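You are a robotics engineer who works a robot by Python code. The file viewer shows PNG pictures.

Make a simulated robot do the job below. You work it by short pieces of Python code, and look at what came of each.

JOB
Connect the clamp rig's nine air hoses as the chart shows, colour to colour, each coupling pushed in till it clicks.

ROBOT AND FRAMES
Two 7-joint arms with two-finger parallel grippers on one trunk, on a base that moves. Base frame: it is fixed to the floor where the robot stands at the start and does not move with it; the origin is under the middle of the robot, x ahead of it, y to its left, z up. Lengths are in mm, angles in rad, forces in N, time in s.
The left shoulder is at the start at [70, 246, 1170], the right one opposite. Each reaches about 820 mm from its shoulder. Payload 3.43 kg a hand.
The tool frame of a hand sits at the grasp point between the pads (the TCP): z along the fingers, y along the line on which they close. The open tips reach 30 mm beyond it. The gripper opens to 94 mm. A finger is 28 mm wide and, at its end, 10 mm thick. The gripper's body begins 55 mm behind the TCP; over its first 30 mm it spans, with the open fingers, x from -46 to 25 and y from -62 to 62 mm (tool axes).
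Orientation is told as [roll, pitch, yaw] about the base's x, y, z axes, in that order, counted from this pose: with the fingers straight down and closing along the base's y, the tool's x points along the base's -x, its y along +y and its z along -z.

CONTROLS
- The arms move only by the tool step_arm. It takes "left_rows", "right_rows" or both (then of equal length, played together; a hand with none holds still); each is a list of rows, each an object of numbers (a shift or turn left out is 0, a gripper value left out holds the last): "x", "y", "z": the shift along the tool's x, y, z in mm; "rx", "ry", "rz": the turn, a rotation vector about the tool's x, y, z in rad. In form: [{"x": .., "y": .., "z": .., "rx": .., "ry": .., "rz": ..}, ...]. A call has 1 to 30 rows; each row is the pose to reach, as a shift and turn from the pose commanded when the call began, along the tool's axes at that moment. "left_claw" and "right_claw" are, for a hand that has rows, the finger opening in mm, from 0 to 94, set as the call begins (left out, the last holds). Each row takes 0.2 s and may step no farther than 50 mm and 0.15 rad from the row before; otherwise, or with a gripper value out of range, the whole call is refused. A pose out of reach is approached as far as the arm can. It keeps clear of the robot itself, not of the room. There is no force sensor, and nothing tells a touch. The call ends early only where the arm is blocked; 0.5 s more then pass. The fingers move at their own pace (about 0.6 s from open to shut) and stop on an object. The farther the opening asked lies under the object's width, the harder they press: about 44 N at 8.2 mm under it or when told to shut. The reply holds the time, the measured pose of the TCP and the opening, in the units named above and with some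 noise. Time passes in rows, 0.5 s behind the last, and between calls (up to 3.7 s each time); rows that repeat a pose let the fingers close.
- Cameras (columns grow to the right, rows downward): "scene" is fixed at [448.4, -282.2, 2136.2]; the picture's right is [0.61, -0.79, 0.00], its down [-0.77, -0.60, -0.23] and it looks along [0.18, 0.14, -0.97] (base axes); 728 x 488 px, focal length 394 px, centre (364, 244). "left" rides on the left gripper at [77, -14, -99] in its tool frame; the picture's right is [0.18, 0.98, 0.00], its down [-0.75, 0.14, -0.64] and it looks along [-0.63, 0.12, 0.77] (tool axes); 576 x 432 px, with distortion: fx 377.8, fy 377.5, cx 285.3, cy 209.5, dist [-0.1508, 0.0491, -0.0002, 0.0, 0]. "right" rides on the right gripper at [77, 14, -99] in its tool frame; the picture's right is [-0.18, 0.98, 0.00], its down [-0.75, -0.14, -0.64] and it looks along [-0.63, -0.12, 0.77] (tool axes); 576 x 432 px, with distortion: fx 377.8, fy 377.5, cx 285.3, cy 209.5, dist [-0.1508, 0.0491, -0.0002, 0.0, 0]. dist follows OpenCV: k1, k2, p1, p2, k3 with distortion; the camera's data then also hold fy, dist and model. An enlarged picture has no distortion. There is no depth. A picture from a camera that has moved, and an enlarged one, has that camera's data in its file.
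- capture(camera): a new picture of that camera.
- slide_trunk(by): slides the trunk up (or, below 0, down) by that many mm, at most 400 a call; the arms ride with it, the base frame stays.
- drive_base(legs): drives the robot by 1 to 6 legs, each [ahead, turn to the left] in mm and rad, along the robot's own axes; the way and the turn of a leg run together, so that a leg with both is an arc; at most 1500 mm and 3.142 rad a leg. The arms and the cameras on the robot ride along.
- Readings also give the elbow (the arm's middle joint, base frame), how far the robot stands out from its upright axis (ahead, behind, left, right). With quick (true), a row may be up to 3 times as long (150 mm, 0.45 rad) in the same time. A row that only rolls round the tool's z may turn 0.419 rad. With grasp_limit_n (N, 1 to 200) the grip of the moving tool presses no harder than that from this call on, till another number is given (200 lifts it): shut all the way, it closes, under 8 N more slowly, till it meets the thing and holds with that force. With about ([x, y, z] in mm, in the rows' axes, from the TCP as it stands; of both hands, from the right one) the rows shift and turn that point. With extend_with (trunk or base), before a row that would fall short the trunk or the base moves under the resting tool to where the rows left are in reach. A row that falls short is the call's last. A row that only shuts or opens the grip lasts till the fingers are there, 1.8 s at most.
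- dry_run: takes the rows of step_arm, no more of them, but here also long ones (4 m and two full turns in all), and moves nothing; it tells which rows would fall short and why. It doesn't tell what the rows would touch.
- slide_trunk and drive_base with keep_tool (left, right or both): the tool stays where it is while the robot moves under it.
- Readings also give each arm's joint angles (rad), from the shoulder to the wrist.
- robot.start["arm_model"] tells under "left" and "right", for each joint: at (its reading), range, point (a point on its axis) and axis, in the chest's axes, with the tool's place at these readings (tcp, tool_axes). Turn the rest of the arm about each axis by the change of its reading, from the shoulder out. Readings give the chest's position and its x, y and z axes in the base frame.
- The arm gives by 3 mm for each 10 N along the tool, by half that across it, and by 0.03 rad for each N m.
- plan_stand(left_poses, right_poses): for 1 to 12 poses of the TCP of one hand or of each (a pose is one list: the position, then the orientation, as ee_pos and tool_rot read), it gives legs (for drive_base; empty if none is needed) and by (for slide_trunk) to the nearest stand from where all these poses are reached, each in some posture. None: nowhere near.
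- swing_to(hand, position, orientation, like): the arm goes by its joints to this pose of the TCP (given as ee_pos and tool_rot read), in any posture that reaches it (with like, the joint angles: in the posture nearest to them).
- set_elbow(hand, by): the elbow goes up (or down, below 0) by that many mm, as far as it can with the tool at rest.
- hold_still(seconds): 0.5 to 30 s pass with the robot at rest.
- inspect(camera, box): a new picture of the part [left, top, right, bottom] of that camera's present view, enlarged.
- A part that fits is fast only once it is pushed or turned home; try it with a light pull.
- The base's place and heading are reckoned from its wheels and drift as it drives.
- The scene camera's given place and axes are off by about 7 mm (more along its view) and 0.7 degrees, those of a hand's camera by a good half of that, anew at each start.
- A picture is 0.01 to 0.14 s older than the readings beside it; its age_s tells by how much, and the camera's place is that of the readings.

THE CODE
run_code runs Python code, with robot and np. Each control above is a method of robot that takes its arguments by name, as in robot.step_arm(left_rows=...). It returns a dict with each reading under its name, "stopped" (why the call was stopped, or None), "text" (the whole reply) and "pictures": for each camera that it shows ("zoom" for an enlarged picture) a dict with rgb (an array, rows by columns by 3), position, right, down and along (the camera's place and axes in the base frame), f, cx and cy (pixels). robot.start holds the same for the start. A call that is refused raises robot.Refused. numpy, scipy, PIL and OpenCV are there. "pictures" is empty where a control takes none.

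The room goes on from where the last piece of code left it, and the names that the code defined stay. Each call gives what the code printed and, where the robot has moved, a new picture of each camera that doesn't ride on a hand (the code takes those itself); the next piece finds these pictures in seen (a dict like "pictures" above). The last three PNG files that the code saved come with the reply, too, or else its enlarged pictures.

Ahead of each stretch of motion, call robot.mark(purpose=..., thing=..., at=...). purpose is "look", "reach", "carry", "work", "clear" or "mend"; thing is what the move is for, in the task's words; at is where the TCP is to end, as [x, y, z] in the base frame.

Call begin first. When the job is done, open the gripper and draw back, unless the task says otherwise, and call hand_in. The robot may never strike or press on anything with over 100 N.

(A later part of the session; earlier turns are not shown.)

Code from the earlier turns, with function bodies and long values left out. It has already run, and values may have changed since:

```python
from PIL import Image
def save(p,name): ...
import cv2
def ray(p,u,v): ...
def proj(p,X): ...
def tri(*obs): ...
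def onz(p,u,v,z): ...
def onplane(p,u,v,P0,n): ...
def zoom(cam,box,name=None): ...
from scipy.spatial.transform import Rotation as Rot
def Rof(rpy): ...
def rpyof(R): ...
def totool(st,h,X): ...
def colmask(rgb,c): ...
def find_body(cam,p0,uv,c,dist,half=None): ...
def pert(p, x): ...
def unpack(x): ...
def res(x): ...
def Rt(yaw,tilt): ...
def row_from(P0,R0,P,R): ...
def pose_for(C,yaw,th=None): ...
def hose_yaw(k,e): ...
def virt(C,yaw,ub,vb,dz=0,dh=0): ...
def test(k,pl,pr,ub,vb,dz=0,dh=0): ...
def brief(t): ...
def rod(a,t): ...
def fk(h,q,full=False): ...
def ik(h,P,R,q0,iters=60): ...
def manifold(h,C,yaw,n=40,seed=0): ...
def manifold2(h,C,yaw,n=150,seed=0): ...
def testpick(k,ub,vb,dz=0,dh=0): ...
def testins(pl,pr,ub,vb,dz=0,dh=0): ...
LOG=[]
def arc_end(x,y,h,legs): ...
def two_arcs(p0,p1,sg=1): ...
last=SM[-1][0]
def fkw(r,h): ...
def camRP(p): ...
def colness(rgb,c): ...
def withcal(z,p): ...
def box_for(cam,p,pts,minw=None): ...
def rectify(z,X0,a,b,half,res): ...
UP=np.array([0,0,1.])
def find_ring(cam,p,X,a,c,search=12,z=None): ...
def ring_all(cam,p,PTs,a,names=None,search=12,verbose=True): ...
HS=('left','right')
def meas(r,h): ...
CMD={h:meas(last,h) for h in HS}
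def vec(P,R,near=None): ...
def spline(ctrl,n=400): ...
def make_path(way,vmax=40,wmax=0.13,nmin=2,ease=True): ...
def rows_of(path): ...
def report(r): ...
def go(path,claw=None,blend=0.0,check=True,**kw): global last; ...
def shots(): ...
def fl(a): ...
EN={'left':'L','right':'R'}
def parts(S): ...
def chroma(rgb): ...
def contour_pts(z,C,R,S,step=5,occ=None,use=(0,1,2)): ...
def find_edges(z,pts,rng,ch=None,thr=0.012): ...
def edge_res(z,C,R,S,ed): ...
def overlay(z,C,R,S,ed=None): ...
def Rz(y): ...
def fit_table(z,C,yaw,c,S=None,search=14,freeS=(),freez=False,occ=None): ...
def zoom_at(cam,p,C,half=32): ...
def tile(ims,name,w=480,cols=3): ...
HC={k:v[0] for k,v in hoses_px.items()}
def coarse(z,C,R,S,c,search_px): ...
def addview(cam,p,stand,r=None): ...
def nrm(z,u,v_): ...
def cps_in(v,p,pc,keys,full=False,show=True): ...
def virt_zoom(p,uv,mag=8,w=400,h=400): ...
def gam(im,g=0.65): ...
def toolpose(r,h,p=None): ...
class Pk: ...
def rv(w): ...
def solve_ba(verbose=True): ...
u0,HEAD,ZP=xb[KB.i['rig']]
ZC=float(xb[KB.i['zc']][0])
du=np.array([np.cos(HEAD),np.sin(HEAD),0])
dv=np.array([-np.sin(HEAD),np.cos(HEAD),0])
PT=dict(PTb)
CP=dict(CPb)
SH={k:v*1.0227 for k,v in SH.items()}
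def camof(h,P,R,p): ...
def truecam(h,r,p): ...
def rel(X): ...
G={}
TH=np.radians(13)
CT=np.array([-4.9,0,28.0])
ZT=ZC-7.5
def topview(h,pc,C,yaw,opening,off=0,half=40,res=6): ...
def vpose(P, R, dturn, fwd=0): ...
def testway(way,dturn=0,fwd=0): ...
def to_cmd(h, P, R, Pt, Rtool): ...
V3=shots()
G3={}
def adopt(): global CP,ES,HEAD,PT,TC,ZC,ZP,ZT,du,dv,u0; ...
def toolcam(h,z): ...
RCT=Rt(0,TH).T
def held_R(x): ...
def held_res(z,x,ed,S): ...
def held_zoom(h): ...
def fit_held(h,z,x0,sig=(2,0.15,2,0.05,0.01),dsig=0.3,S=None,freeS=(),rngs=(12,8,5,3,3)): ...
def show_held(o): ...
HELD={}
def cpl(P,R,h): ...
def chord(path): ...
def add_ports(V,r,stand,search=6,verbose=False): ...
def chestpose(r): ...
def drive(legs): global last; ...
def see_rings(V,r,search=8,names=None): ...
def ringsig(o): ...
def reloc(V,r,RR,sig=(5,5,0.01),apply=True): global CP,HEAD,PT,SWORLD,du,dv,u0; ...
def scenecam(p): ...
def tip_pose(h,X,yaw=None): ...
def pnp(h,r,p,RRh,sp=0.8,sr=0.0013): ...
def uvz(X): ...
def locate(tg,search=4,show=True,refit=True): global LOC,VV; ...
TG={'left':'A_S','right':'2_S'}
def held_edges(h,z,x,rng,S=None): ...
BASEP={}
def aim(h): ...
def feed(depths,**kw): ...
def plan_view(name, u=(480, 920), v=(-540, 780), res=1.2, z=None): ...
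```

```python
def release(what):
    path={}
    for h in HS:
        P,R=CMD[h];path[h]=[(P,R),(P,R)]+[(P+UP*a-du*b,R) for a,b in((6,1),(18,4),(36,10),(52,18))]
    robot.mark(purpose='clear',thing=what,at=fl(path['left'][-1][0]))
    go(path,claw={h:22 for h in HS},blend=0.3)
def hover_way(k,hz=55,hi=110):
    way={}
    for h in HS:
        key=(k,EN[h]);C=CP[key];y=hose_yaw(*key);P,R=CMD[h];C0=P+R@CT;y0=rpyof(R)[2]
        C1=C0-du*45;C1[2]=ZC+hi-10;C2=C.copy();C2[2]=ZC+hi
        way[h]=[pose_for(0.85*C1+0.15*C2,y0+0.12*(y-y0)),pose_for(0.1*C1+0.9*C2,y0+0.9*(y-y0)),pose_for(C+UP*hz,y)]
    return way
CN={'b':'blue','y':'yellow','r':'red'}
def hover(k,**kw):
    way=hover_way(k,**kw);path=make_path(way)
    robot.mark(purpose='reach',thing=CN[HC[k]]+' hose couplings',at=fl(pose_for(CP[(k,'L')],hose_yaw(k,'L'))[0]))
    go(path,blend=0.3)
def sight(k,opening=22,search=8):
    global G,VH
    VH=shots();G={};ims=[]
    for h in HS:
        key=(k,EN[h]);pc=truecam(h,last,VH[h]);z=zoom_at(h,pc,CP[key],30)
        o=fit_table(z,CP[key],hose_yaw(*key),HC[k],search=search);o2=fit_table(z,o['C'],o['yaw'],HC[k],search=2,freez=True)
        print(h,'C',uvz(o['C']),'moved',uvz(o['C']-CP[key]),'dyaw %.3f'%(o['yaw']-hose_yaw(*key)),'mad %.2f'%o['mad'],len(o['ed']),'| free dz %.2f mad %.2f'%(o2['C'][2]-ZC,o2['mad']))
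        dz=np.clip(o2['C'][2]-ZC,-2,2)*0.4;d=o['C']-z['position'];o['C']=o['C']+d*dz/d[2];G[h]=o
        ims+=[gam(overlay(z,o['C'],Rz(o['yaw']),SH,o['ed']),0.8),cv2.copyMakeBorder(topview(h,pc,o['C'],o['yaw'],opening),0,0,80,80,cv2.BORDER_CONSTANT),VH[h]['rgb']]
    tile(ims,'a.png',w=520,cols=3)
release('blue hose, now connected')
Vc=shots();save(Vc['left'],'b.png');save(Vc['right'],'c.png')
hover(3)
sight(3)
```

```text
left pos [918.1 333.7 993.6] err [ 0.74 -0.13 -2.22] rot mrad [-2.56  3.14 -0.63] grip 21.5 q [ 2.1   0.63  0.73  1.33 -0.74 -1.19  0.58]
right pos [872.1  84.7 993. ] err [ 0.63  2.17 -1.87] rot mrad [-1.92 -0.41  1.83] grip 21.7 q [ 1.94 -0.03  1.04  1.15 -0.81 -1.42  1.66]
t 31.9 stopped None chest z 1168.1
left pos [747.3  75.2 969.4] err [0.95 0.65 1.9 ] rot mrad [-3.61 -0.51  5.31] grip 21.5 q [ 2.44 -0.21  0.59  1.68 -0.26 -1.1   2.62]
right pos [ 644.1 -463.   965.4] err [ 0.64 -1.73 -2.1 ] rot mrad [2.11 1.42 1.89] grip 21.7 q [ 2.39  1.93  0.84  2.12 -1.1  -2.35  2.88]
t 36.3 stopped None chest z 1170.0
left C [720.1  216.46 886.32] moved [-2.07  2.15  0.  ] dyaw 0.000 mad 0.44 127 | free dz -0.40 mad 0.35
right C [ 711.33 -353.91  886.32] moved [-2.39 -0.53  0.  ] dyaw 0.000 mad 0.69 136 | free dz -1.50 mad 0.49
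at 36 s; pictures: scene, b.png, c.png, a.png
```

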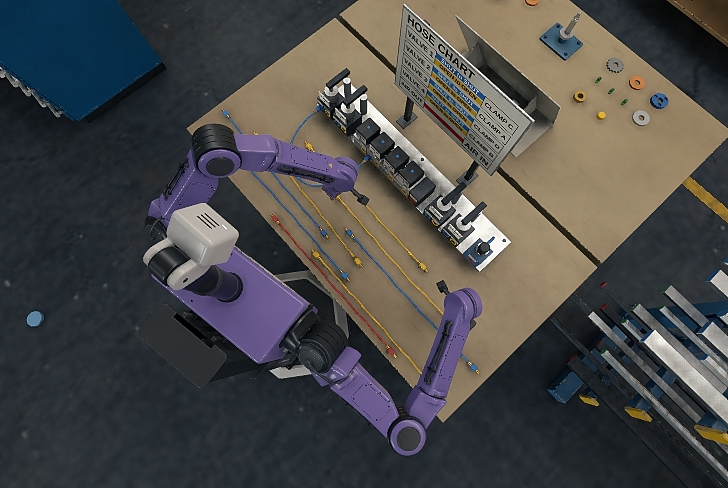

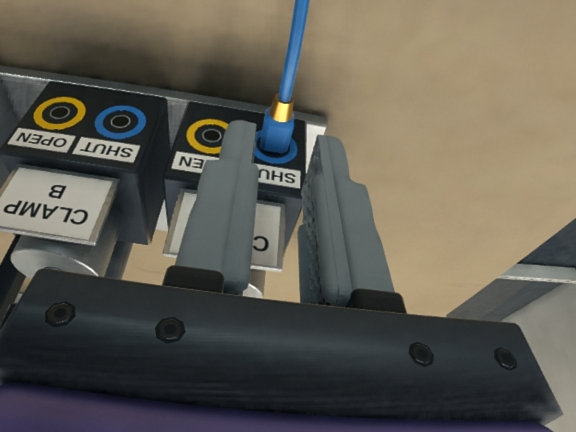

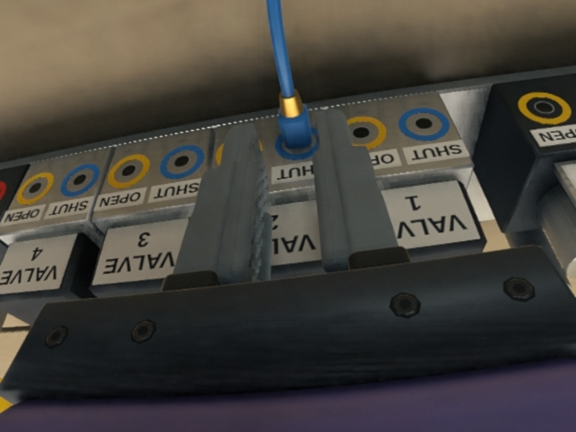

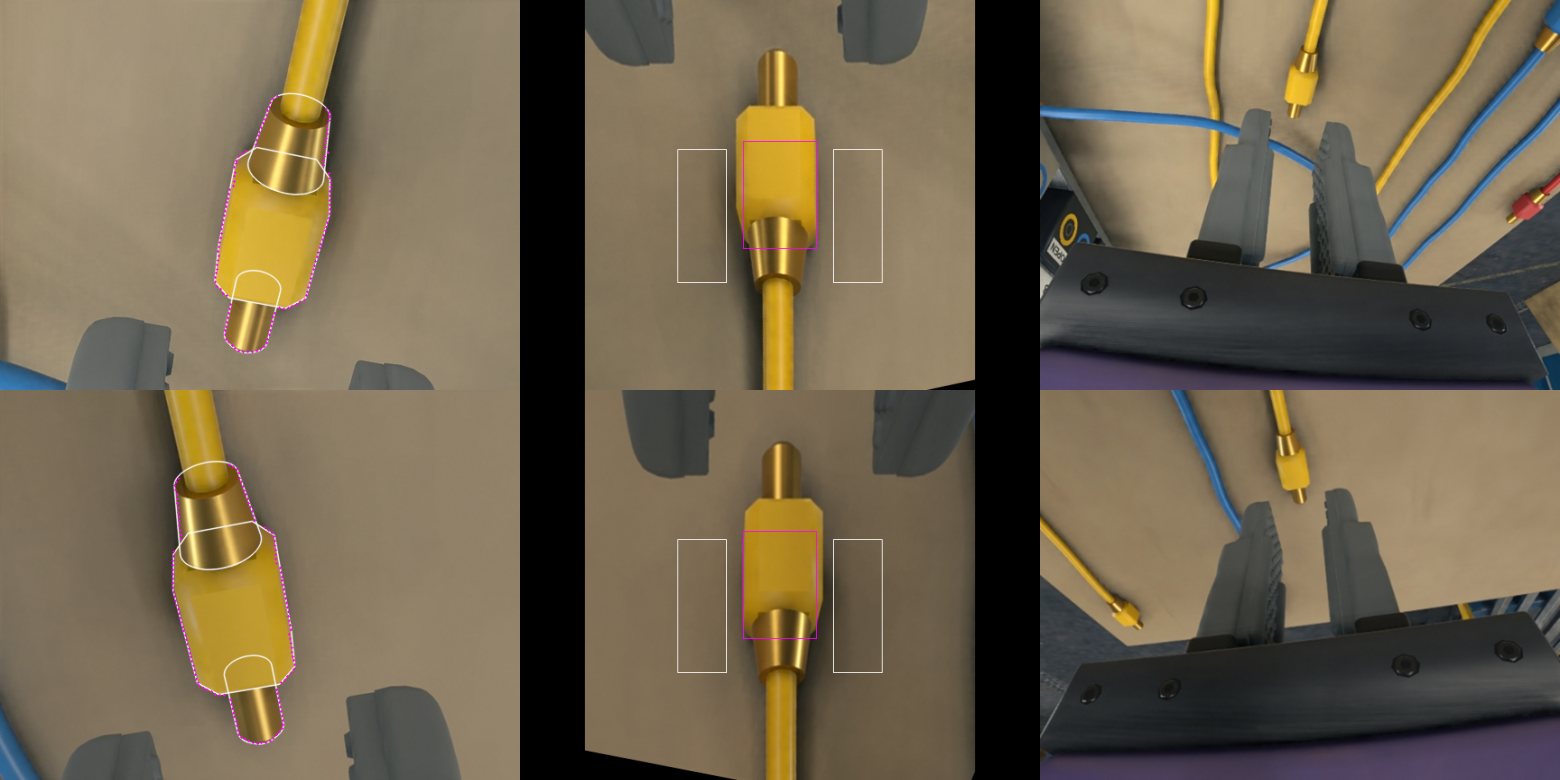

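```python
def descend(k,claw=None):
    global G3,V3
    way={}
    for h in HS:
        Pt,Rtl=toolpose(last,h,VH[h]);Rtl=Rot.from_matrix([Rtl,CMD[h][1]]).mean().as_matrix()
        P,R=to_cmd(h,*pose_for(G[h]['C'],G[h]['yaw']),Pt,Rtl)
        way[h]=[(P+UP*35,R),(P+UP*15,R),(P,R)]
    robot.mark(purpose='reach',thing=CN[HC[k]]+' hose couplings',at=fl(way['left'][-1][0]))
    go(make_path(way,vmax=20),claw=claw)
    pregrasp(k)
def pregrasp(k):
    global G3,V3
    V3=shots();ims=[];G3={}
    for h in HS:
        pc=truecam(h,last,V3[h]);Pt,Rtl=toolpose(last,h,V3[h]);z=zoom_at(h,pc,G[h]['C'],28)
        o=fit_table(z,np.r_[G[h]['C'][:2],ZC],G[h]['yaw'],HC[k],search=4);o2=fit_table(z,o['C'],o['yaw'],HC[k],search=2,freez=True)
        a,b=Rtl.T@(o['C']-Pt),Rtl.T@(o2['C']-Pt);w=0.55 if abs(o2['C'][2]-ZC)<2 else 0.25;c=(1-w)*a+w*b
        rel_=RCT.T@(c-np.array([14,0,30]))
        print(h,'plane',a,'size',b,'mad %.2f'%o2['mad'],'dyaw %.3f'%((o2['yaw']-rpyof(Rtl)[2]+np.pi)%(2*np.pi)-np.pi),'| tip over table %.1f, front corner at %.1f, side %.1f'%(7.6-rel_[2],27.3-rel_[0],c[1]))
        G3[h]=dict(C=Pt+Rtl@c,yaw=o2['yaw'],ct=c,pitch=-(-rpyof(Rtl)[1]-TH))
        ims+=[gam(overlay(z,o2['C'],Rz(o2['yaw']),SH,o2['ed']))]
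    tile(ims,'a.png',w=576,cols=2)
def grip(k):
    robot.mark(purpose='reach',thing=CN[HC[k]]+' hose couplings',at=fl(CMD['left'][0]))
    go({h:[CMD[h]]*2 for h in HS},claw={h:0 for h in HS},check=False);ims=[]
    for h in HS:
        c=G3[h]['ct'];x0=[c[0],0,c[2],G3[h]['pitch'],0]
        HELD[h]=fit_held(h,held_zoom(h),x0,sig=(2,0.1,2,0.003,0.003),dsig=0.1,rngs=(10,6,4,3));o=HELD[h]
        print(h,'held',o['x'][:3],np.degrees(o['x'][3:]),'moved',RCT.T@(o['x'][:3]-np.array(x0[:3])),'tip',o['tip'],o['info']);ims.append(show_held(o))
    tile(ims,'b.png',w=576,cols=2)
descend(3)
```

```text
left pos [745.4  78.7 911.5] err [1.32 2.25 0.58] rot mrad [-4.01 -1.3  -1.1 ] grip 21.5 q [ 2.33 -0.27  0.53  1.67 -0.34 -0.95  2.62]
right pos [ 641.2 -461.8  914. ] err [ 0.98 -1.19  0.78] rot mrad [3.71 2.08 2.1 ] grip 21.7 q [ 2.42  1.99  0.68  2.11 -1.32 -2.19  2.77]
t 38.0 stopped None chest z 1170.3
left plane [-1.98 -0.74 26.71] size [-3.13 -0.51 28.31] mad 0.95 dyaw 0.002 | tip over table 1.5, front corner at 11.7, side -0.6
right plane [-5.22  1.02 29.82] size [-5.23  1.03 29.83] mad 1.11 dyaw -0.003 | tip over table 3.1, front corner at 8.6, side 1.0
at 38 s; pictures: scene, a.png
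```

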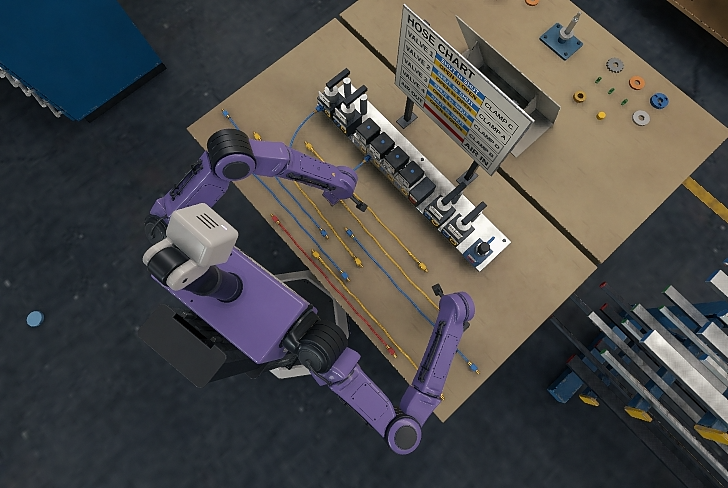

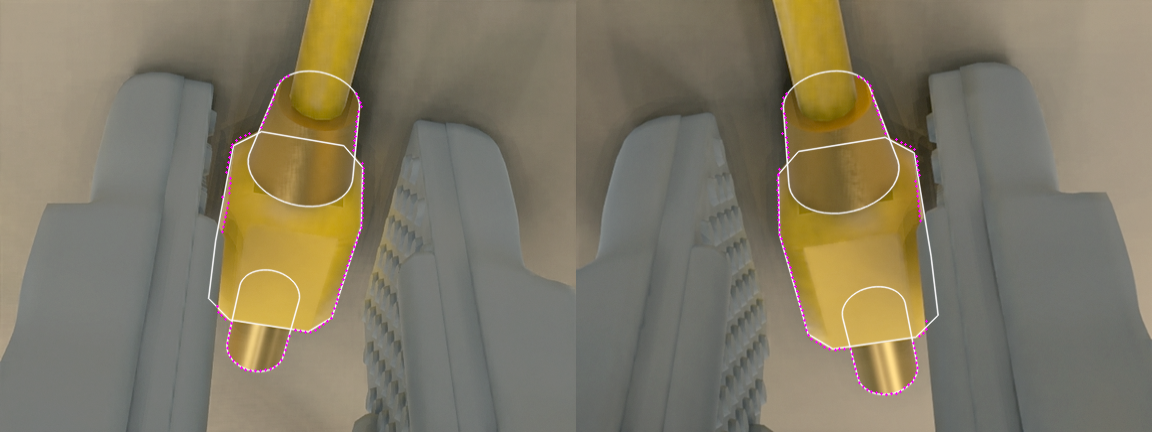

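```python
CT=np.array([-6.4,0,28.35])
def nudge(k,hs=HS):
    way={}
    for h in hs:
        P,R=CMD[h];d=R@(G3[h]['ct']-CT);way[h]=[(P+d,R)]*2
    robot.mark(purpose='reach',thing=CN[HC[k]]+' hose couplings',at=fl(way[hs[0]][-1][0]))
    go(way)
    for h in HS: G[h]['C']=G3[h]['C']
    pregrasp(k)
def grip_ok():
    ok=True
    for h in HS:
        r_=RCT.T@(G3[h]['ct']-np.array([14,0,30]));ok&=(5.0<27.3-r_[0]<10.3) and (7.6-r_[2]<3.6) and abs(r_[1])<2.8
    return ok
nudge(3)
print(grip_ok())
if grip_ok(): grip(3)
```

```text
left pos [745.2  76.2 912.3] err [1.25 3.66 1.51] rot mrad [ 2.89 -0.68 -3.29] grip 21.9 q [ 2.33 -0.28  0.53  1.66 -0.33 -0.97  2.62]
right pos [ 640.7 -460.1  913.1] err [-0.68 -0.09  1.58] rot mrad [2.2  2.14 2.74] grip 21.6 q [ 2.42  1.98  0.67  2.1  -1.32 -2.18  2.77]
t 39.6 stopped None chest z 1170.1
left plane [-4.31 -0.17 28.08] size [-4.81 -0.11 28.75] mad 1.12 dyaw 0.005 | tip over table 1.9, front corner at 9.5, side -0.1
right plane [-5.55  0.51 28.49] size [-5.59  0.5  28.52] mad 1.16 dyaw -0.002 | tip over table 1.7, front corner at 8.6, side 0.5
True
left pos [744.5  74.2 913.1] err [0.55 1.66 2.31] rot mrad [ 6.05 -1.87 -4.59] grip 13.9 q [ 2.33 -0.29  0.53  1.66 -0.33 -0.97  2.62]
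right pos [ 640.9 -460.2  913.1] err [-0.48 -0.19  1.58] rot mrad [ 2.38 -0.62 -1.26] grip 13.6 q [ 2.42  1.98  0.67  2.1  -1.32 -2.17  2.77]
t 40.3 stopped None chest z 1170.1
left held [-5.19  0.05 28.02] [-0.23  0.12] moved [0.5  0.05 0.56] tip [-28.75   0.1   33.56] {0: (5, 0.0, 0.0), 1: (18, 0.5, 0.7), 2: (42, 0.2, 0.6), 3: (21, 0.1, 0.4)}
right held [-6.15  0.09 28.16] [ 0.01 -0.17] moved [0.48 0.09 0.47] tip [-29.73   0.02  33.6 ] {0: (5, -0.2, 0.2), 1: (18, 0.4, 0.6), 2: (41, 0.5, 0.8), 3: (21, 0.4, 0.6)}
at 40 s; pictures: scene, a.png, b.png
```

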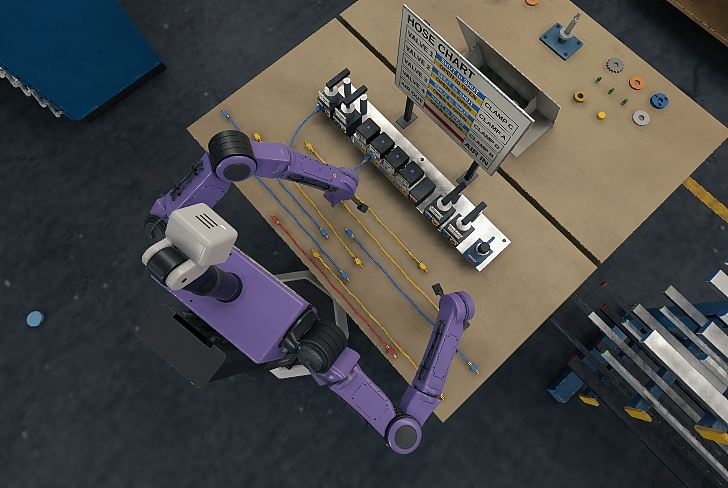

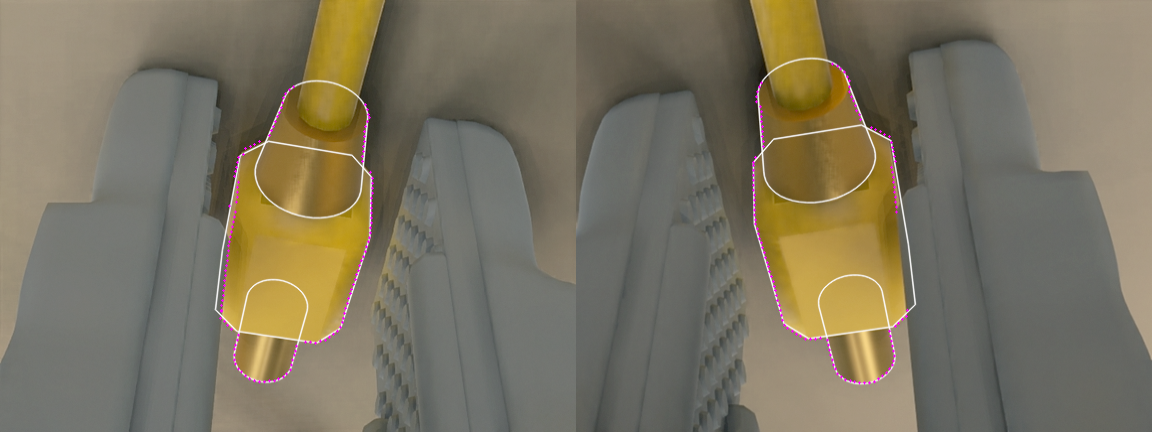

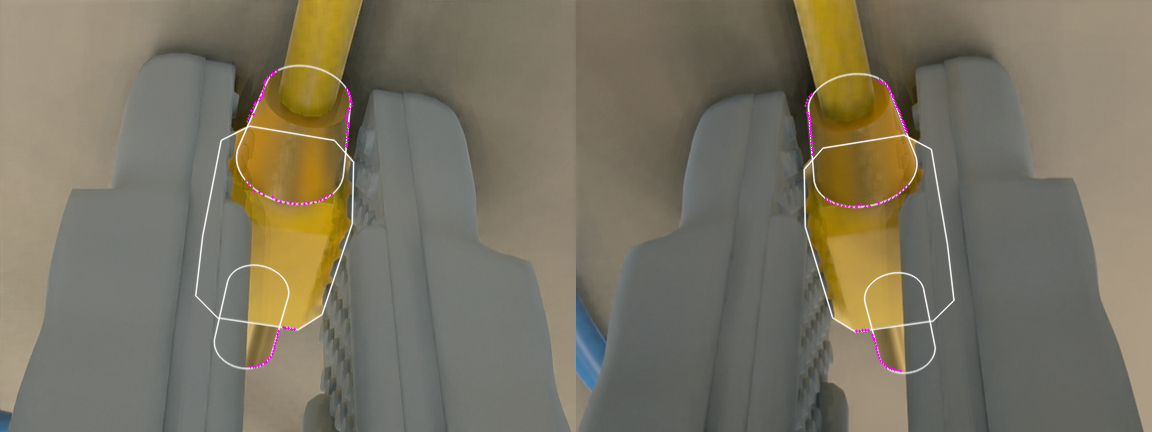

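```python
def sstep(t): t=np.clip(t,0,1);return t*t*(3-2*t)
def carry_way(tg,lift=110,standoff=7,ctrl=None,phis=(0.12,0.68),N=40):
    FE=lambda h,P,R:P+R@(HELD[h]['x'][:3]+RCT@np.array([-21.3,0,0]))
    st_={h:CMD[h] for h in HS};en={h:tip_pose(h,PT[tg[h]]-du*standoff) for h in HS}
    F0={h:FE(h,*st_[h]) for h in HS};F1={h:FE(h,*en[h]) for h in HS}
    M0=(F0['left']+F0['right'])/2;M1=(F1['left']+F1['right'])/2;d0=F0['left']-F0['right'];d1=F1['left']-F1['right']
    L,span=np.linalg.norm(d0),np.linalg.norm(d1);a0,a1=np.arctan2(d0[1],d0[0]),np.arctan2(d1[1],d1[0])
    top=lambda X:np.r_[X[:2],ZC+lift]
    if ctrl is None:
        W=M1-du*85
        ctrl=[M0,M0+UP*lift*0.45,top(0.88*M0+0.12*W)+UP*10,top(0.1*M0+0.9*W)+UP*5,M1-du*45+UP*(lift-30)*0.7,M1-du*20+UP*3,M1]
    else: ctrl=ctrl(M0,M1)
    M=spline(ctrl,N);way={h:[] for h in HS};y0={h:rpyof(st_[h][1]) for h in HS}
    for i,s_ in enumerate(np.linspace(0,1,N)):
        w=sstep((s_-phis[0])/(phis[1]-phis[0]));ph=w*np.pi/2;a=a0+(a1-a0)*w
        ch=L*np.sinc(ph/np.pi)-(L*2/np.pi-span)*w*w-4*np.sin(np.pi*min(1,s_/phis[1]))**0.5
        for h,sg in(('left',1),('right',-1)):
            F=M[i]+sg*ch/2*np.array([np.cos(a),np.sin(a),0])+sg*UP*((1-w)*d0[2]+w*d1[2])/2
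            yy=y0[h][2];yy=HEAD+(yy-HEAD+np.pi)%(2*np.pi)-np.pi
            R=Rof([(1-w)*y0[h][0],(1-w)*y0[h][1]-w*TH,yy+(HEAD-yy)*w]);way[h].append((F-FE(h,np.zeros(3),R),R))
    for h in HS: way[h]=way[h][1:-1]+[en[h]]
    return way
def carry(k,tg,dry=False,**kw):
    global TG,WHAT
    TG=tg;way=carry_way(tg,**kw);path=make_path(way,vmax=38);print(len(path['left']),'chord',chord(path).round())
    nm=lambda p:{'IN':'AIR IN','OUT':'AIR OUT'}.get(p) or ('clamp ' if p[0] in 'ABCD' else 'valve ')+p[0]+(' SHUT' if p[-1]=='S' else ' OPEN')
    WHAT=nm(tg['left'])+' and '+nm(tg['right'])
    if dry:
        for h in HS: print(h,np.array([uvz(P+R@HELD[h]['x'][:3]) for P,R in path[h]]).T.round(),sep='\n')
        print(robot.dry_run(**rows_of(path))['text']);return
    robot.mark(purpose='carry',thing=CN[HC[k]]+' hose to '+WHAT,at=fl(way['left'][-1][0]))
    go(path);locate(tg)
carry(3,{'left':'A_O','right':'2_O'},dry=True)
```

```text
20 chord [524. 523. 522. 520. 514. 505. 492. 476. 458. 437. 414. 388. 360. 330. 297. 264. 253. 253. 253. 253.]
left
[[ 720.  721.  723.  728.  734.  739.  744.  749.  754.  758.  763.  768.  773.  779.  785.  794.  813.  835.  851.  860.]
 [ 213.  220.  241.  271.  301.  327.  350.  370.  388.  402.  414.  423.  430.  433.  434.  435.  447.  453.  454.  454.]
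 [ 900.  929.  959.  978.  989.  995.  998. 1000. 1001. 1001. 1000.  999.  997.  995.  991.  985.  966.  935.  920.  917.]]
right
[[ 712.  712.  715.  720.  726.  733.  738.  744.  750.  755.  761.  766.  772.  778.  785.  794.  813.  835.  851.  860.]
 [-352. -344. -321. -289. -253. -215. -177. -139. -100.  -62.  -23.   16.   54.   93.  132.  169.  194.  200.  201.  201.]
 [ 901.  930.  960.  979.  989.  995.  999. 1001. 1001. 1001. 1001.  999.  997.  995.  991.  985.  965.  935.  920.  917.]]
every row is in reach
at 40 s; pictures: scene
```

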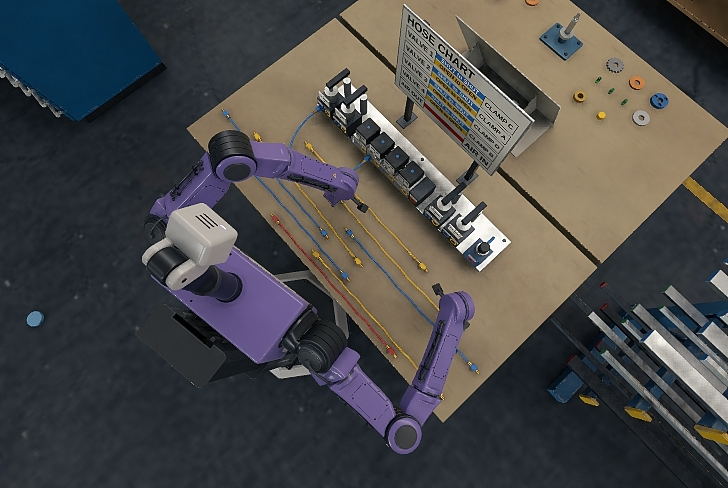

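```python
carry(3,{'left':'A_O','right':'2_O'})
```

```text
20 chord [524. 523. 522. 520. 514. 505. 492. 476. 458. 437. 414. 388. 360. 330. 297. 264. 253. 253. 253. 253.]
left pos [915.6 299.4 940.7] err [ 0.7  -0.21 -2.19] rot mrad [-1.62 -1.51  2.85] grip 13.9 q [ 2.01  0.56  0.72  1.35 -0.83 -1.05  0.63]
right pos [872.4  49.7 941.6] err [ 2.54 -0.48 -1.11] rot mrad [ 0.64 -3.83 -2.62] grip 13.6 q [ 1.65  0.16  1.33  1.26 -1.19 -1.56  1.78]
t 45.4 stopped None chest z 1170.5
left A_O tip-port u,v,z [-6.21  1.57 -0.62] axis mrad [12.9   4.08] slip [0.06 0.05 0.01] pitch 0.33 | tool-cmd [ 0.68  1.28 -0.86] | y [ 0.75  1.33  1.29 -0.09 -0.1   0.03] sd [0.21 0.11 0.17] res 0.21 {'A_O': 64, 'B_S': 240, 'B_O': 240}
right 2_O tip-port u,v,z [-3.99  0.91 -0.4 ] axis mrad [-6.78 10.25] slip [ 0.03 -0.07 -0.06] pitch 0.36 | tool-cmd [ 2.89  1.07 -0.63] | y [ 0.77  0.91  0.58 -0.01 -0.06 -0.31] sd [0.06 0.07 0.06] res 0.24 {'1_S': 240, '1_O': 240, '2_S': 80, '2_O': 46, '3_O': 240, '4_S': 240, '4_O': 240}
at 45 s; pictures: scene, a.png
```

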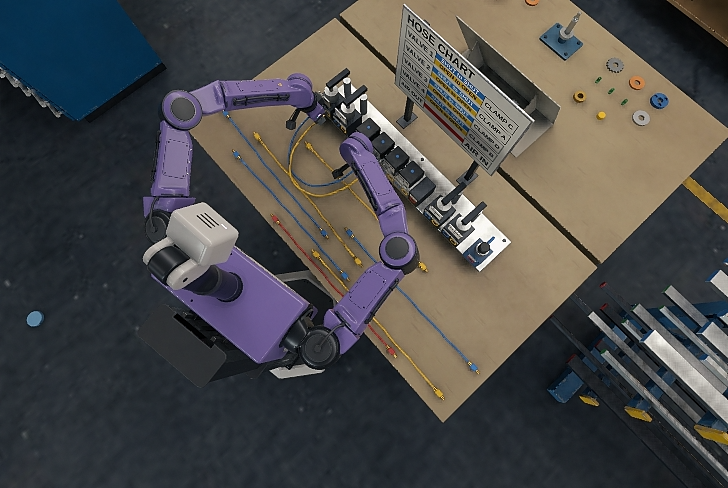

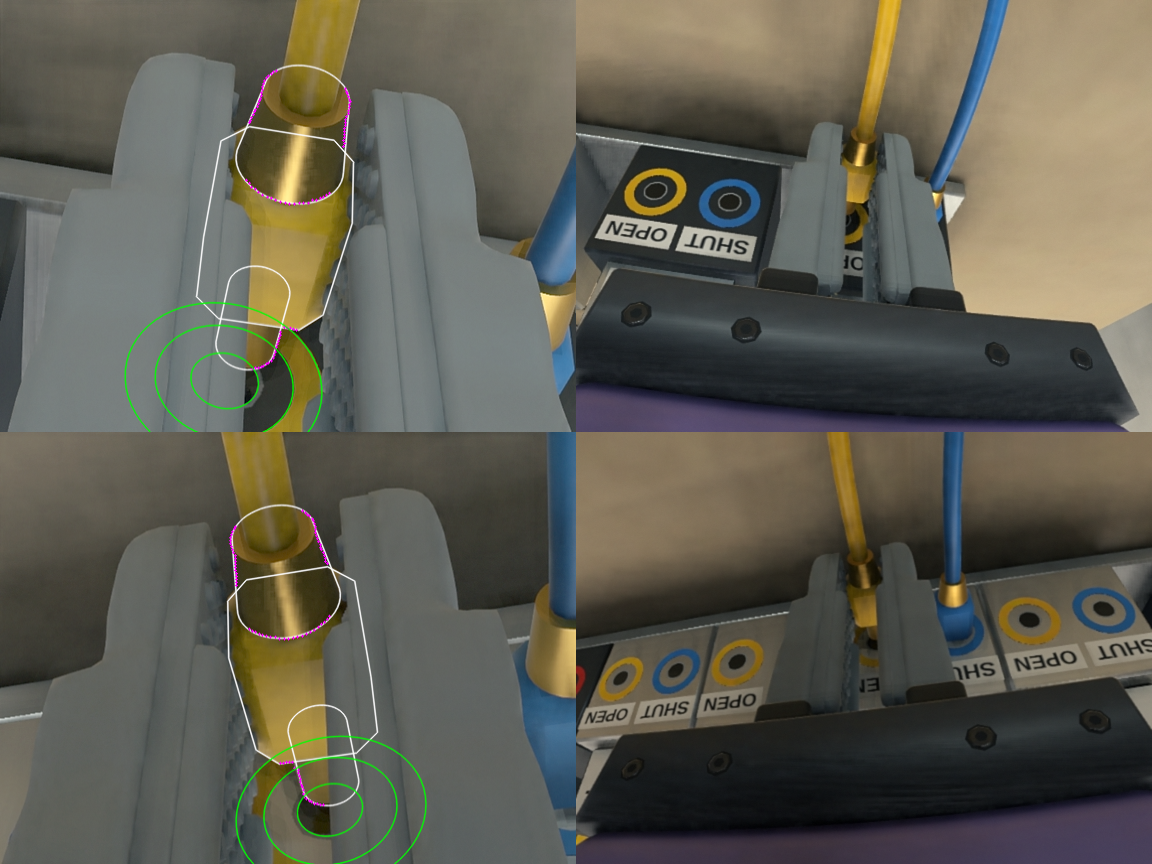

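```python
def enter():
    for h in HS: aim(h)
    robot.mark(purpose='work',thing='push couplings into '+WHAT,at=fl(BASEP['left']+du*13))
    feed({h:[max(-3.5,LOC[h]['e'][0]+0.5) if LOC[h]['e'][0]<-2 else -1.5,-1,2,5,7] for h in HS});locate(TG,refit=False)
    return all(LOC[h]['e'][0]>2.2 and np.hypot(*LOC[h]['e'][1:])<1.3 for h in HS)
def push(d=20.5):
    feed({h:[11,15,18,d] for h in HS});locate(TG,refit=False)
    return all(LOC[h]['e'][0]>12.2 for h in HS)
def pull():
    robot.mark(purpose='work',thing='light pull on the couplings in '+WHAT,at=fl(BASEP['left']+du*10))
    feed({h:[14,11,10] for h in HS});locate(TG,refit=False)
    return all(LOC[h]['e'][0]>12.2 for h in HS)
def connect():
    ok=enter();print('entered',ok)
    if ok: ok=push();print('clicked',ok)
    if ok: ok=pull();print('holds',ok)
    return ok
connect()
plan_view('b.png');
```

```text
left pos [927.2 295.  943.5] err [-0.43 -0.76 -0.01] rot mrad [-1.86  1.27  2.16] grip 13.9 q [ 1.98  0.52  0.74  1.27 -0.79 -1.07  0.6 ]
right pos [879.3  48.9 942.3] err [-1.22  1.52 -0.81] rot mrad [ 1.58  1.53 -1.56] grip 13.6 q [ 1.65  0.15  1.33  1.21 -1.17 -1.56  1.75]
t 46.9 stopped None chest z 1170.6
left A_O tip-port u,v,z [ 6.17 -0.09  0.39] axis mrad [ 4.45 -5.44] slip [0. 0. 0.] pitch 0.00 | tool-cmd [-0.    1.44 -0.19] | y [ 0.99  2.19 -0.27  0.03 -0.02  0.25] sd [0.24 0.13 0.21] res 0.11 {'B_S': 240, 'B_O': 240}
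right 2_O tip-port u,v,z [3.86 0.22 0.46] axis mrad [-4.67 -1.59] slip [0. 0. 0.] pitch 0.00 | tool-cmd [-0.08  1.14  0.12] | y [ 1.5  -0.4   1.42  0.01 -0.15 -0.69] sd [0.05 0.06 0.05] res 0.15 {'1_S': 240, '1_O': 240, '2_S': 80, '3_O': 240, '4_S': 240, '4_O': 240}
entered True
left pos [934.6 295.3 942.8] err [-6.33  1.89 -0.71] rot mrad [ 0.78 10.03 -0.46] grip 13.9 q [ 1.95  0.49  0.75  1.2  -0.75 -1.11  0.58]
right pos [889.1  47.3 944.8] err [-4.71  2.27  1.69] rot mrad [ 3.08 13.97  2.95] grip 13.6 q [ 1.64  0.13  1.33  1.14 -1.15 -1.57  1.69]
t 48.2 stopped None chest z 1170.2
left A_O tip-port u,v,z [13.08 -0.05  0.23] axis mrad [  1.27 -13.81] slip [0. 0. 0.] pitch 0.00 | tool-cmd [-6.37  1.58 -0.05] | y [ 0.65  0.72  0.38 -0.28  0.01  0.3 ] sd [0.22 0.13 0.21] res 0.26 {'B_S': 240, 'B_O': 240}
right 2_O tip-port u,v,z [13.04  0.19  0.41] axis mrad [ -2.11 -13.9 ] slip [0. 0. 0.] pitch 0.00 | tool-cmd [-4.08  1.07  0.52] | y [ 0.89 -0.62 -1.19 -0.27  0.05 -0.7 ] sd [0.05 0.06 0.04] res 0.22 {'1_S': 240, '1_O': 240, '2_S': 94, '3_S': 88, '3_O': 240, '4_S': 240, '4_O': 240}
clicked True
left pos [934.3 295.3 942.5] err [ 3.71  0.06 -1.01] rot mrad [-2.25 -1.96  1.06] grip 13.9 q [ 1.98  0.51  0.73  1.26 -0.78 -1.07  0.59]
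right pos [888.8  47.  942.3] err [ 5.33  0.15 -0.81] rot mrad [ 2.5  -2.65  0.41] grip 13.6 q [ 1.66  0.14  1.32  1.19 -1.17 -1.55  1.72]
t 49.3 stopped None chest z 1170.3
left A_O tip-port u,v,z [13.03 -0.02  0.33] axis mrad [ 4.1  -1.81] slip [0. 0. 0.] pitch 0.00 | tool-cmd [ 3.77  1.53 -0.37] | y [ 0.91  0.85  0.55 -0.23 -0.01  0.29] sd [0.23 0.13 0.21] res 0.20 {'B_S': 240, 'B_O': 240}
right 2_O tip-port u,v,z [13.06  0.15  0.46] axis mrad [-2.79  2.01] slip [0. 0. 0.] pitch 0.00 | tool-cmd [ 6.03  0.99 -0.01] | y [ 1.26 -0.42  0.77 -0.42 -0.01 -0.01] sd [0.05 0.06 0.04] res 0.19 {'1_S': 240, '1_O': 240, '2_S': 92, '3_S': 90, '3_O': 240, '4_S': 240, '4_O': 240}
holds True
at 49 s; pictures: scene, a.png, b.png
```

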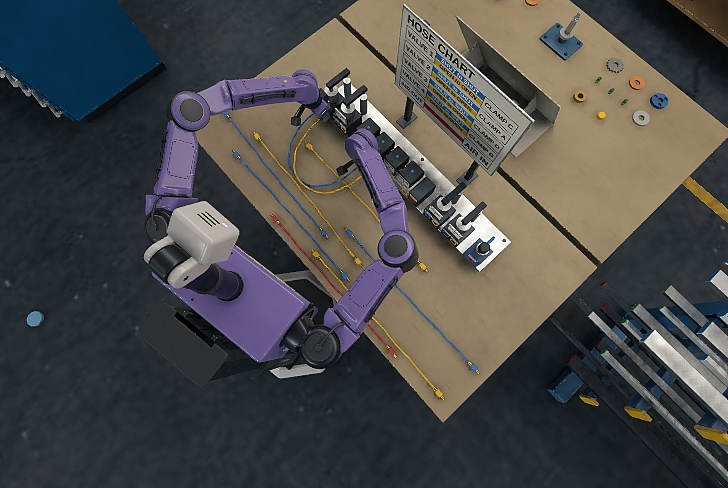

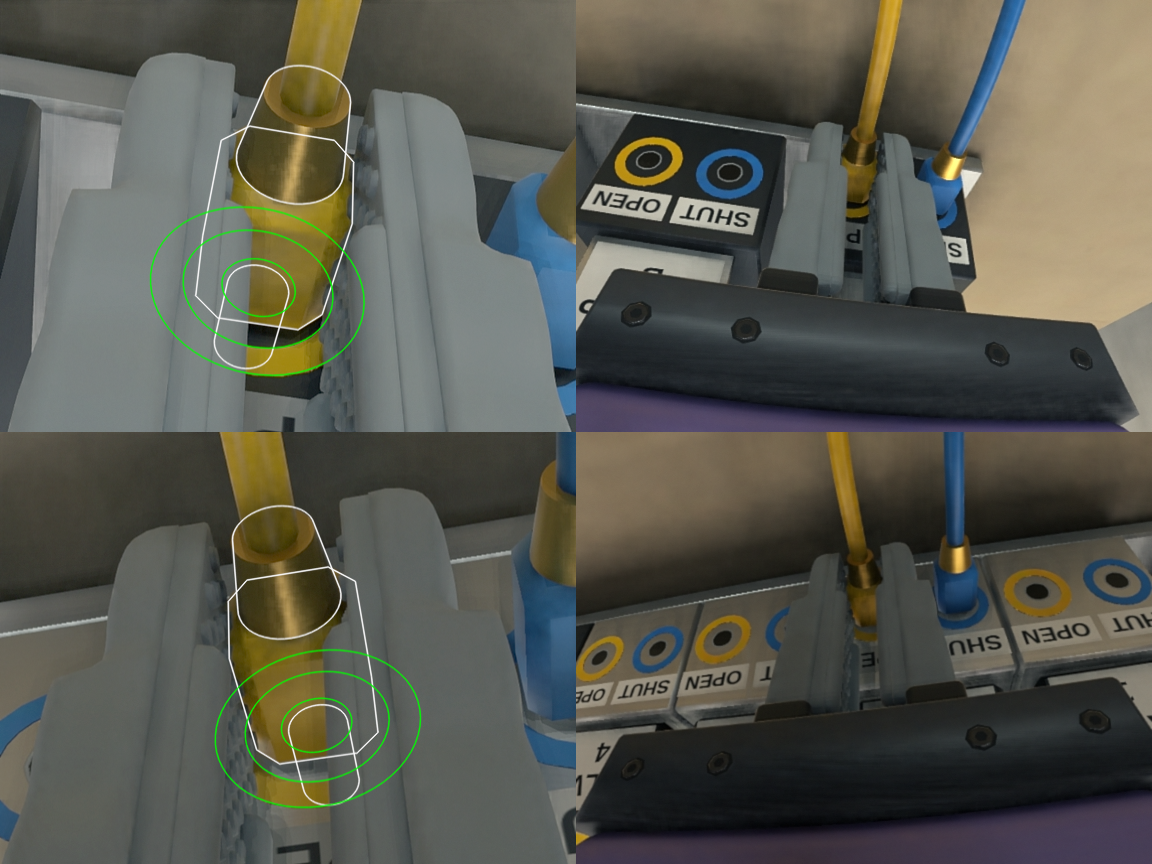

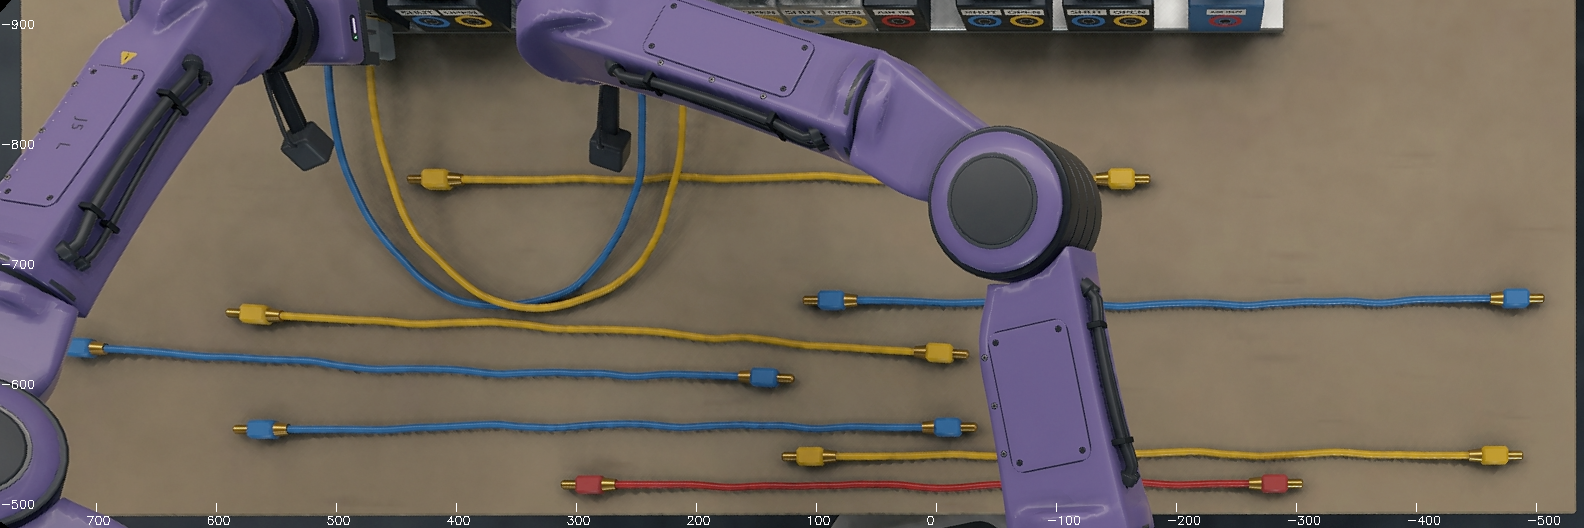

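```python
release('yellow hose, now connected')
way=hover_way(1,hz=58,hi=105);path=make_path(way)
for h in HS: print(h,np.array([np.r_[uvz(P+R@CT),np.degrees(rpyof(R)[2]-HEAD)] for P,R in path[h]]).T.round(),sep='\n')
hover(1,hz=58,hi=105)
sight(1)
```

```text
left pos [913.4 299.2 994.8] err [ 0.54  0.83 -0.71] rot mrad [-3.63 -2.8   2.65] grip 21.7 q [ 2.12  0.57  0.73  1.38 -0.75 -1.16  0.65]
right pos [865.9  49.9 996.3] err [ 0.15 -0.09  1.19] rot mrad [ 2.85 -3.34  1.  ] grip 21.5 q [ 1.75  0.18  1.35  1.3  -1.07 -1.65  1.81]
t 51.4 stopped None chest z 1170.6
left
[[850. 834. 821. 811. 804. 798. 794. 791. 787. 783. 780. 776. 772. 770. 769.]
 [452. 449. 446. 443. 441. 438. 435. 432. 429. 426. 423. 420. 416. 414. 413.]
 [972. 976. 980. 982. 984. 985. 986. 987. 986. 985. 981. 975. 963. 951. 944.]
 [  2.   8.  15.  22.  29.  36.  43.  50.  57.  63.  70.  77.  84.  88.  90.]]
right
[[ 847.  831.  818.  809.  802.  797.  793.  789.  786.  783.  779.  776.  772.  770.  770.]
 [ 188.  164.  135.  106.   79.   52.   25.   -1.  -27.  -53.  -79. -105. -131. -147. -153.]
 [ 972.  976.  980.  982.  984.  985.  986.  987.  986.  985.  981.  975.  963.  951.  944.]
 [  -2.   -8.  -15.  -22.  -29.  -36.  -43.  -50.  -56.  -63.  -70.  -77.  -84.  -88.  -90.]]
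left pos [826.3 259.4 969.4] err [-0.68 -1.43 -1.11] rot mrad [-0.18 -1.84  0.06] grip 21.7 q [ 2.36  0.16  0.35  1.62 -0.46 -1.09  2.32]
right pos [ 734.2 -271.2  970.5] err [ 0.88  1.24 -0.01] rot mrad [-3.81  0.17 -0.59] grip 21.5 q [ 2.46  0.88  0.48  2.03 -0.9  -1.5   3.02]
t 54.9 stopped None chest z 1171.6
left C [768.33 413.18 886.32] moved [-0.66 -0.14  0.  ] dyaw -0.000 mad 0.98 132 | free dz -2.20 mad 0.76
right C [ 768.61 -153.5   886.32] moved [-0.93 -0.16  0.  ] dyaw 0.000 mad 1.05 139 | free dz -2.03 mad 0.57
at 55 s; pictures: scene, a.png
```

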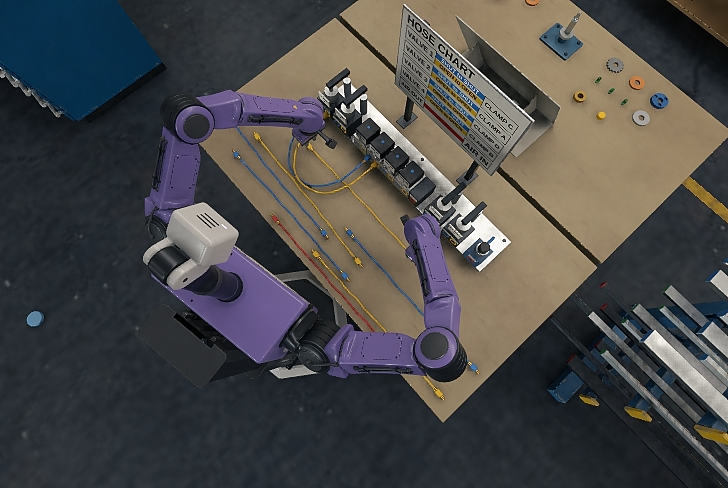

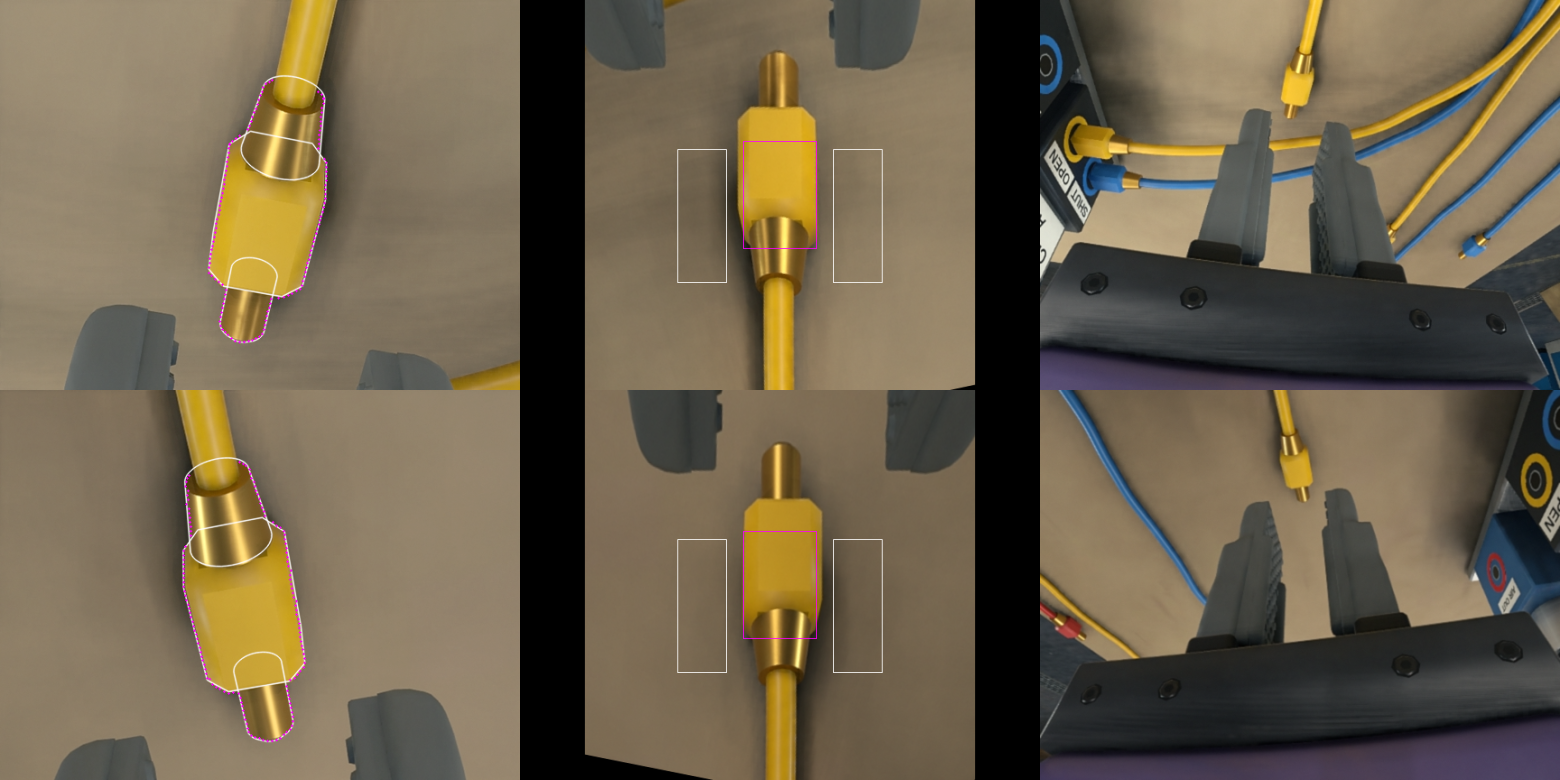

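```python
pc=truecam('left',last,VH['left'])
for uv in((222,166),(262,162),(343,147),(380,133)):
    print([uvz(onz(pc,*uv,ZT+zz)) for zz in(20,35)])
gap=min(uvz(onz(pc,343,147,ZT+35))[1],uvz(onz(pc,262,162,ZT+35))[1])-3-(uvz(G['left']['C'])[1]+8);print('gap',gap)
if gap>2:
    descend(1);print(grip_ok())
    if grip_ok(): grip(1)
```

```text
[array([795.13, 460.31, 898.82]), array([793.84, 444.  , 913.82])]
[array([773.39, 451.99, 898.82]), array([774.32, 436.54, 913.82])]
[array([733.43, 430.91, 898.82]), array([738.45, 417.62, 913.82])]
[array([718.17, 417.18, 898.82]), array([724.76, 405.29, 913.82])]
gap -7.125027116994318
at 55 s; pictures: none, as the robot has not moved
```

```python
def descend(k,claw=None,back=0):
    way={}
    for h in HS:
        Pt,Rtl=toolpose(last,h,VH[h]);Rtl=Rot.from_matrix([Rtl,CMD[h][1]]).mean().as_matrix()
        P,R=to_cmd(h,*pose_for(G[h]['C'],G[h]['yaw']),Pt,Rtl);n=np.array([np.cos(G[h]['yaw']),np.sin(G[h]['yaw']),0])*(back if h=='left' else 0)
        way[h]=[(P+UP*35-n,R),(P+UP*15-n*0.7,R),(P,R)]
    robot.mark(purpose='reach',thing=CN[HC[k]]+' hose couplings',at=fl(way['left'][-1][0]))
    go(make_path(way,vmax=20),claw=claw)
    pregrasp(k)
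descend(1,back=6);print(grip_ok())
if grip_ok(): grip(1)
```

```text
left pos [828.9 261.1 912.8] err [ 2.55 -0.85  0.69] rot mrad [ 0.96 -0.62  0.33] grip 21.7 q [ 2.23  0.12  0.32  1.59 -0.53 -0.97  2.32]
right pos [ 731.  -271.6  914. ] err [-0.26  1.9   2.58] rot mrad [-3.02  1.53 -3.66] grip 21.5 q [ 2.41  0.69  0.3   2.02 -0.98 -1.17  2.93]
t 56.3 stopped None chest z 1171.8
left plane [-7.67  1.94 28.92] size [-7.68  1.94 28.92] mad 0.61 dyaw 0.001 | tip over table 1.7, front corner at 6.4, side 1.9
right plane [-6.68  1.42 30.14] size [-6.94  1.37 30.51] mad 0.96 dyaw 0.003 | tip over table 3.2, front corner at 6.9, side 1.4
True
left pos [828.9 261.1 912.8] err [ 2.55 -0.85  0.69] rot mrad [ 1.01 -0.57  0.33] grip 13.5 q [ 2.23  0.12  0.32  1.59 -0.53 -0.97  2.32]
right pos [ 731.2 -272.   913.6] err [-0.06  1.5   2.18] rot mrad [-2.76  1.56 -3.39] grip 13.9 q [ 2.41  0.69  0.3   2.02 -0.98 -1.16  2.93]
t 57.1 stopped None chest z 1171.7
left held [-7.94  0.01 28.72] [-0.01 -0.08] moved [0.22 0.01 0.26] tip [-31.52  -0.02  34.17] {0: (5, 1.2, 1.2), 1: (16, -0.3, 0.4), 2: (40, -0.0, 0.4), 3: (22, -0.2, 0.4)}
right held [-6.99 -0.01 30.21] [-0.03 -0.12] moved [ 0.13 -0.01  0.17] tip [-30.57  -0.06  35.67] {0: (4, 0.5, 0.5), 1: (18, 0.9, 0.9), 2: (42, 0.9, 0.9), 3: (22, 0.0, 0.3)}
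at 57 s; pictures: scene, a.png, b.png
```

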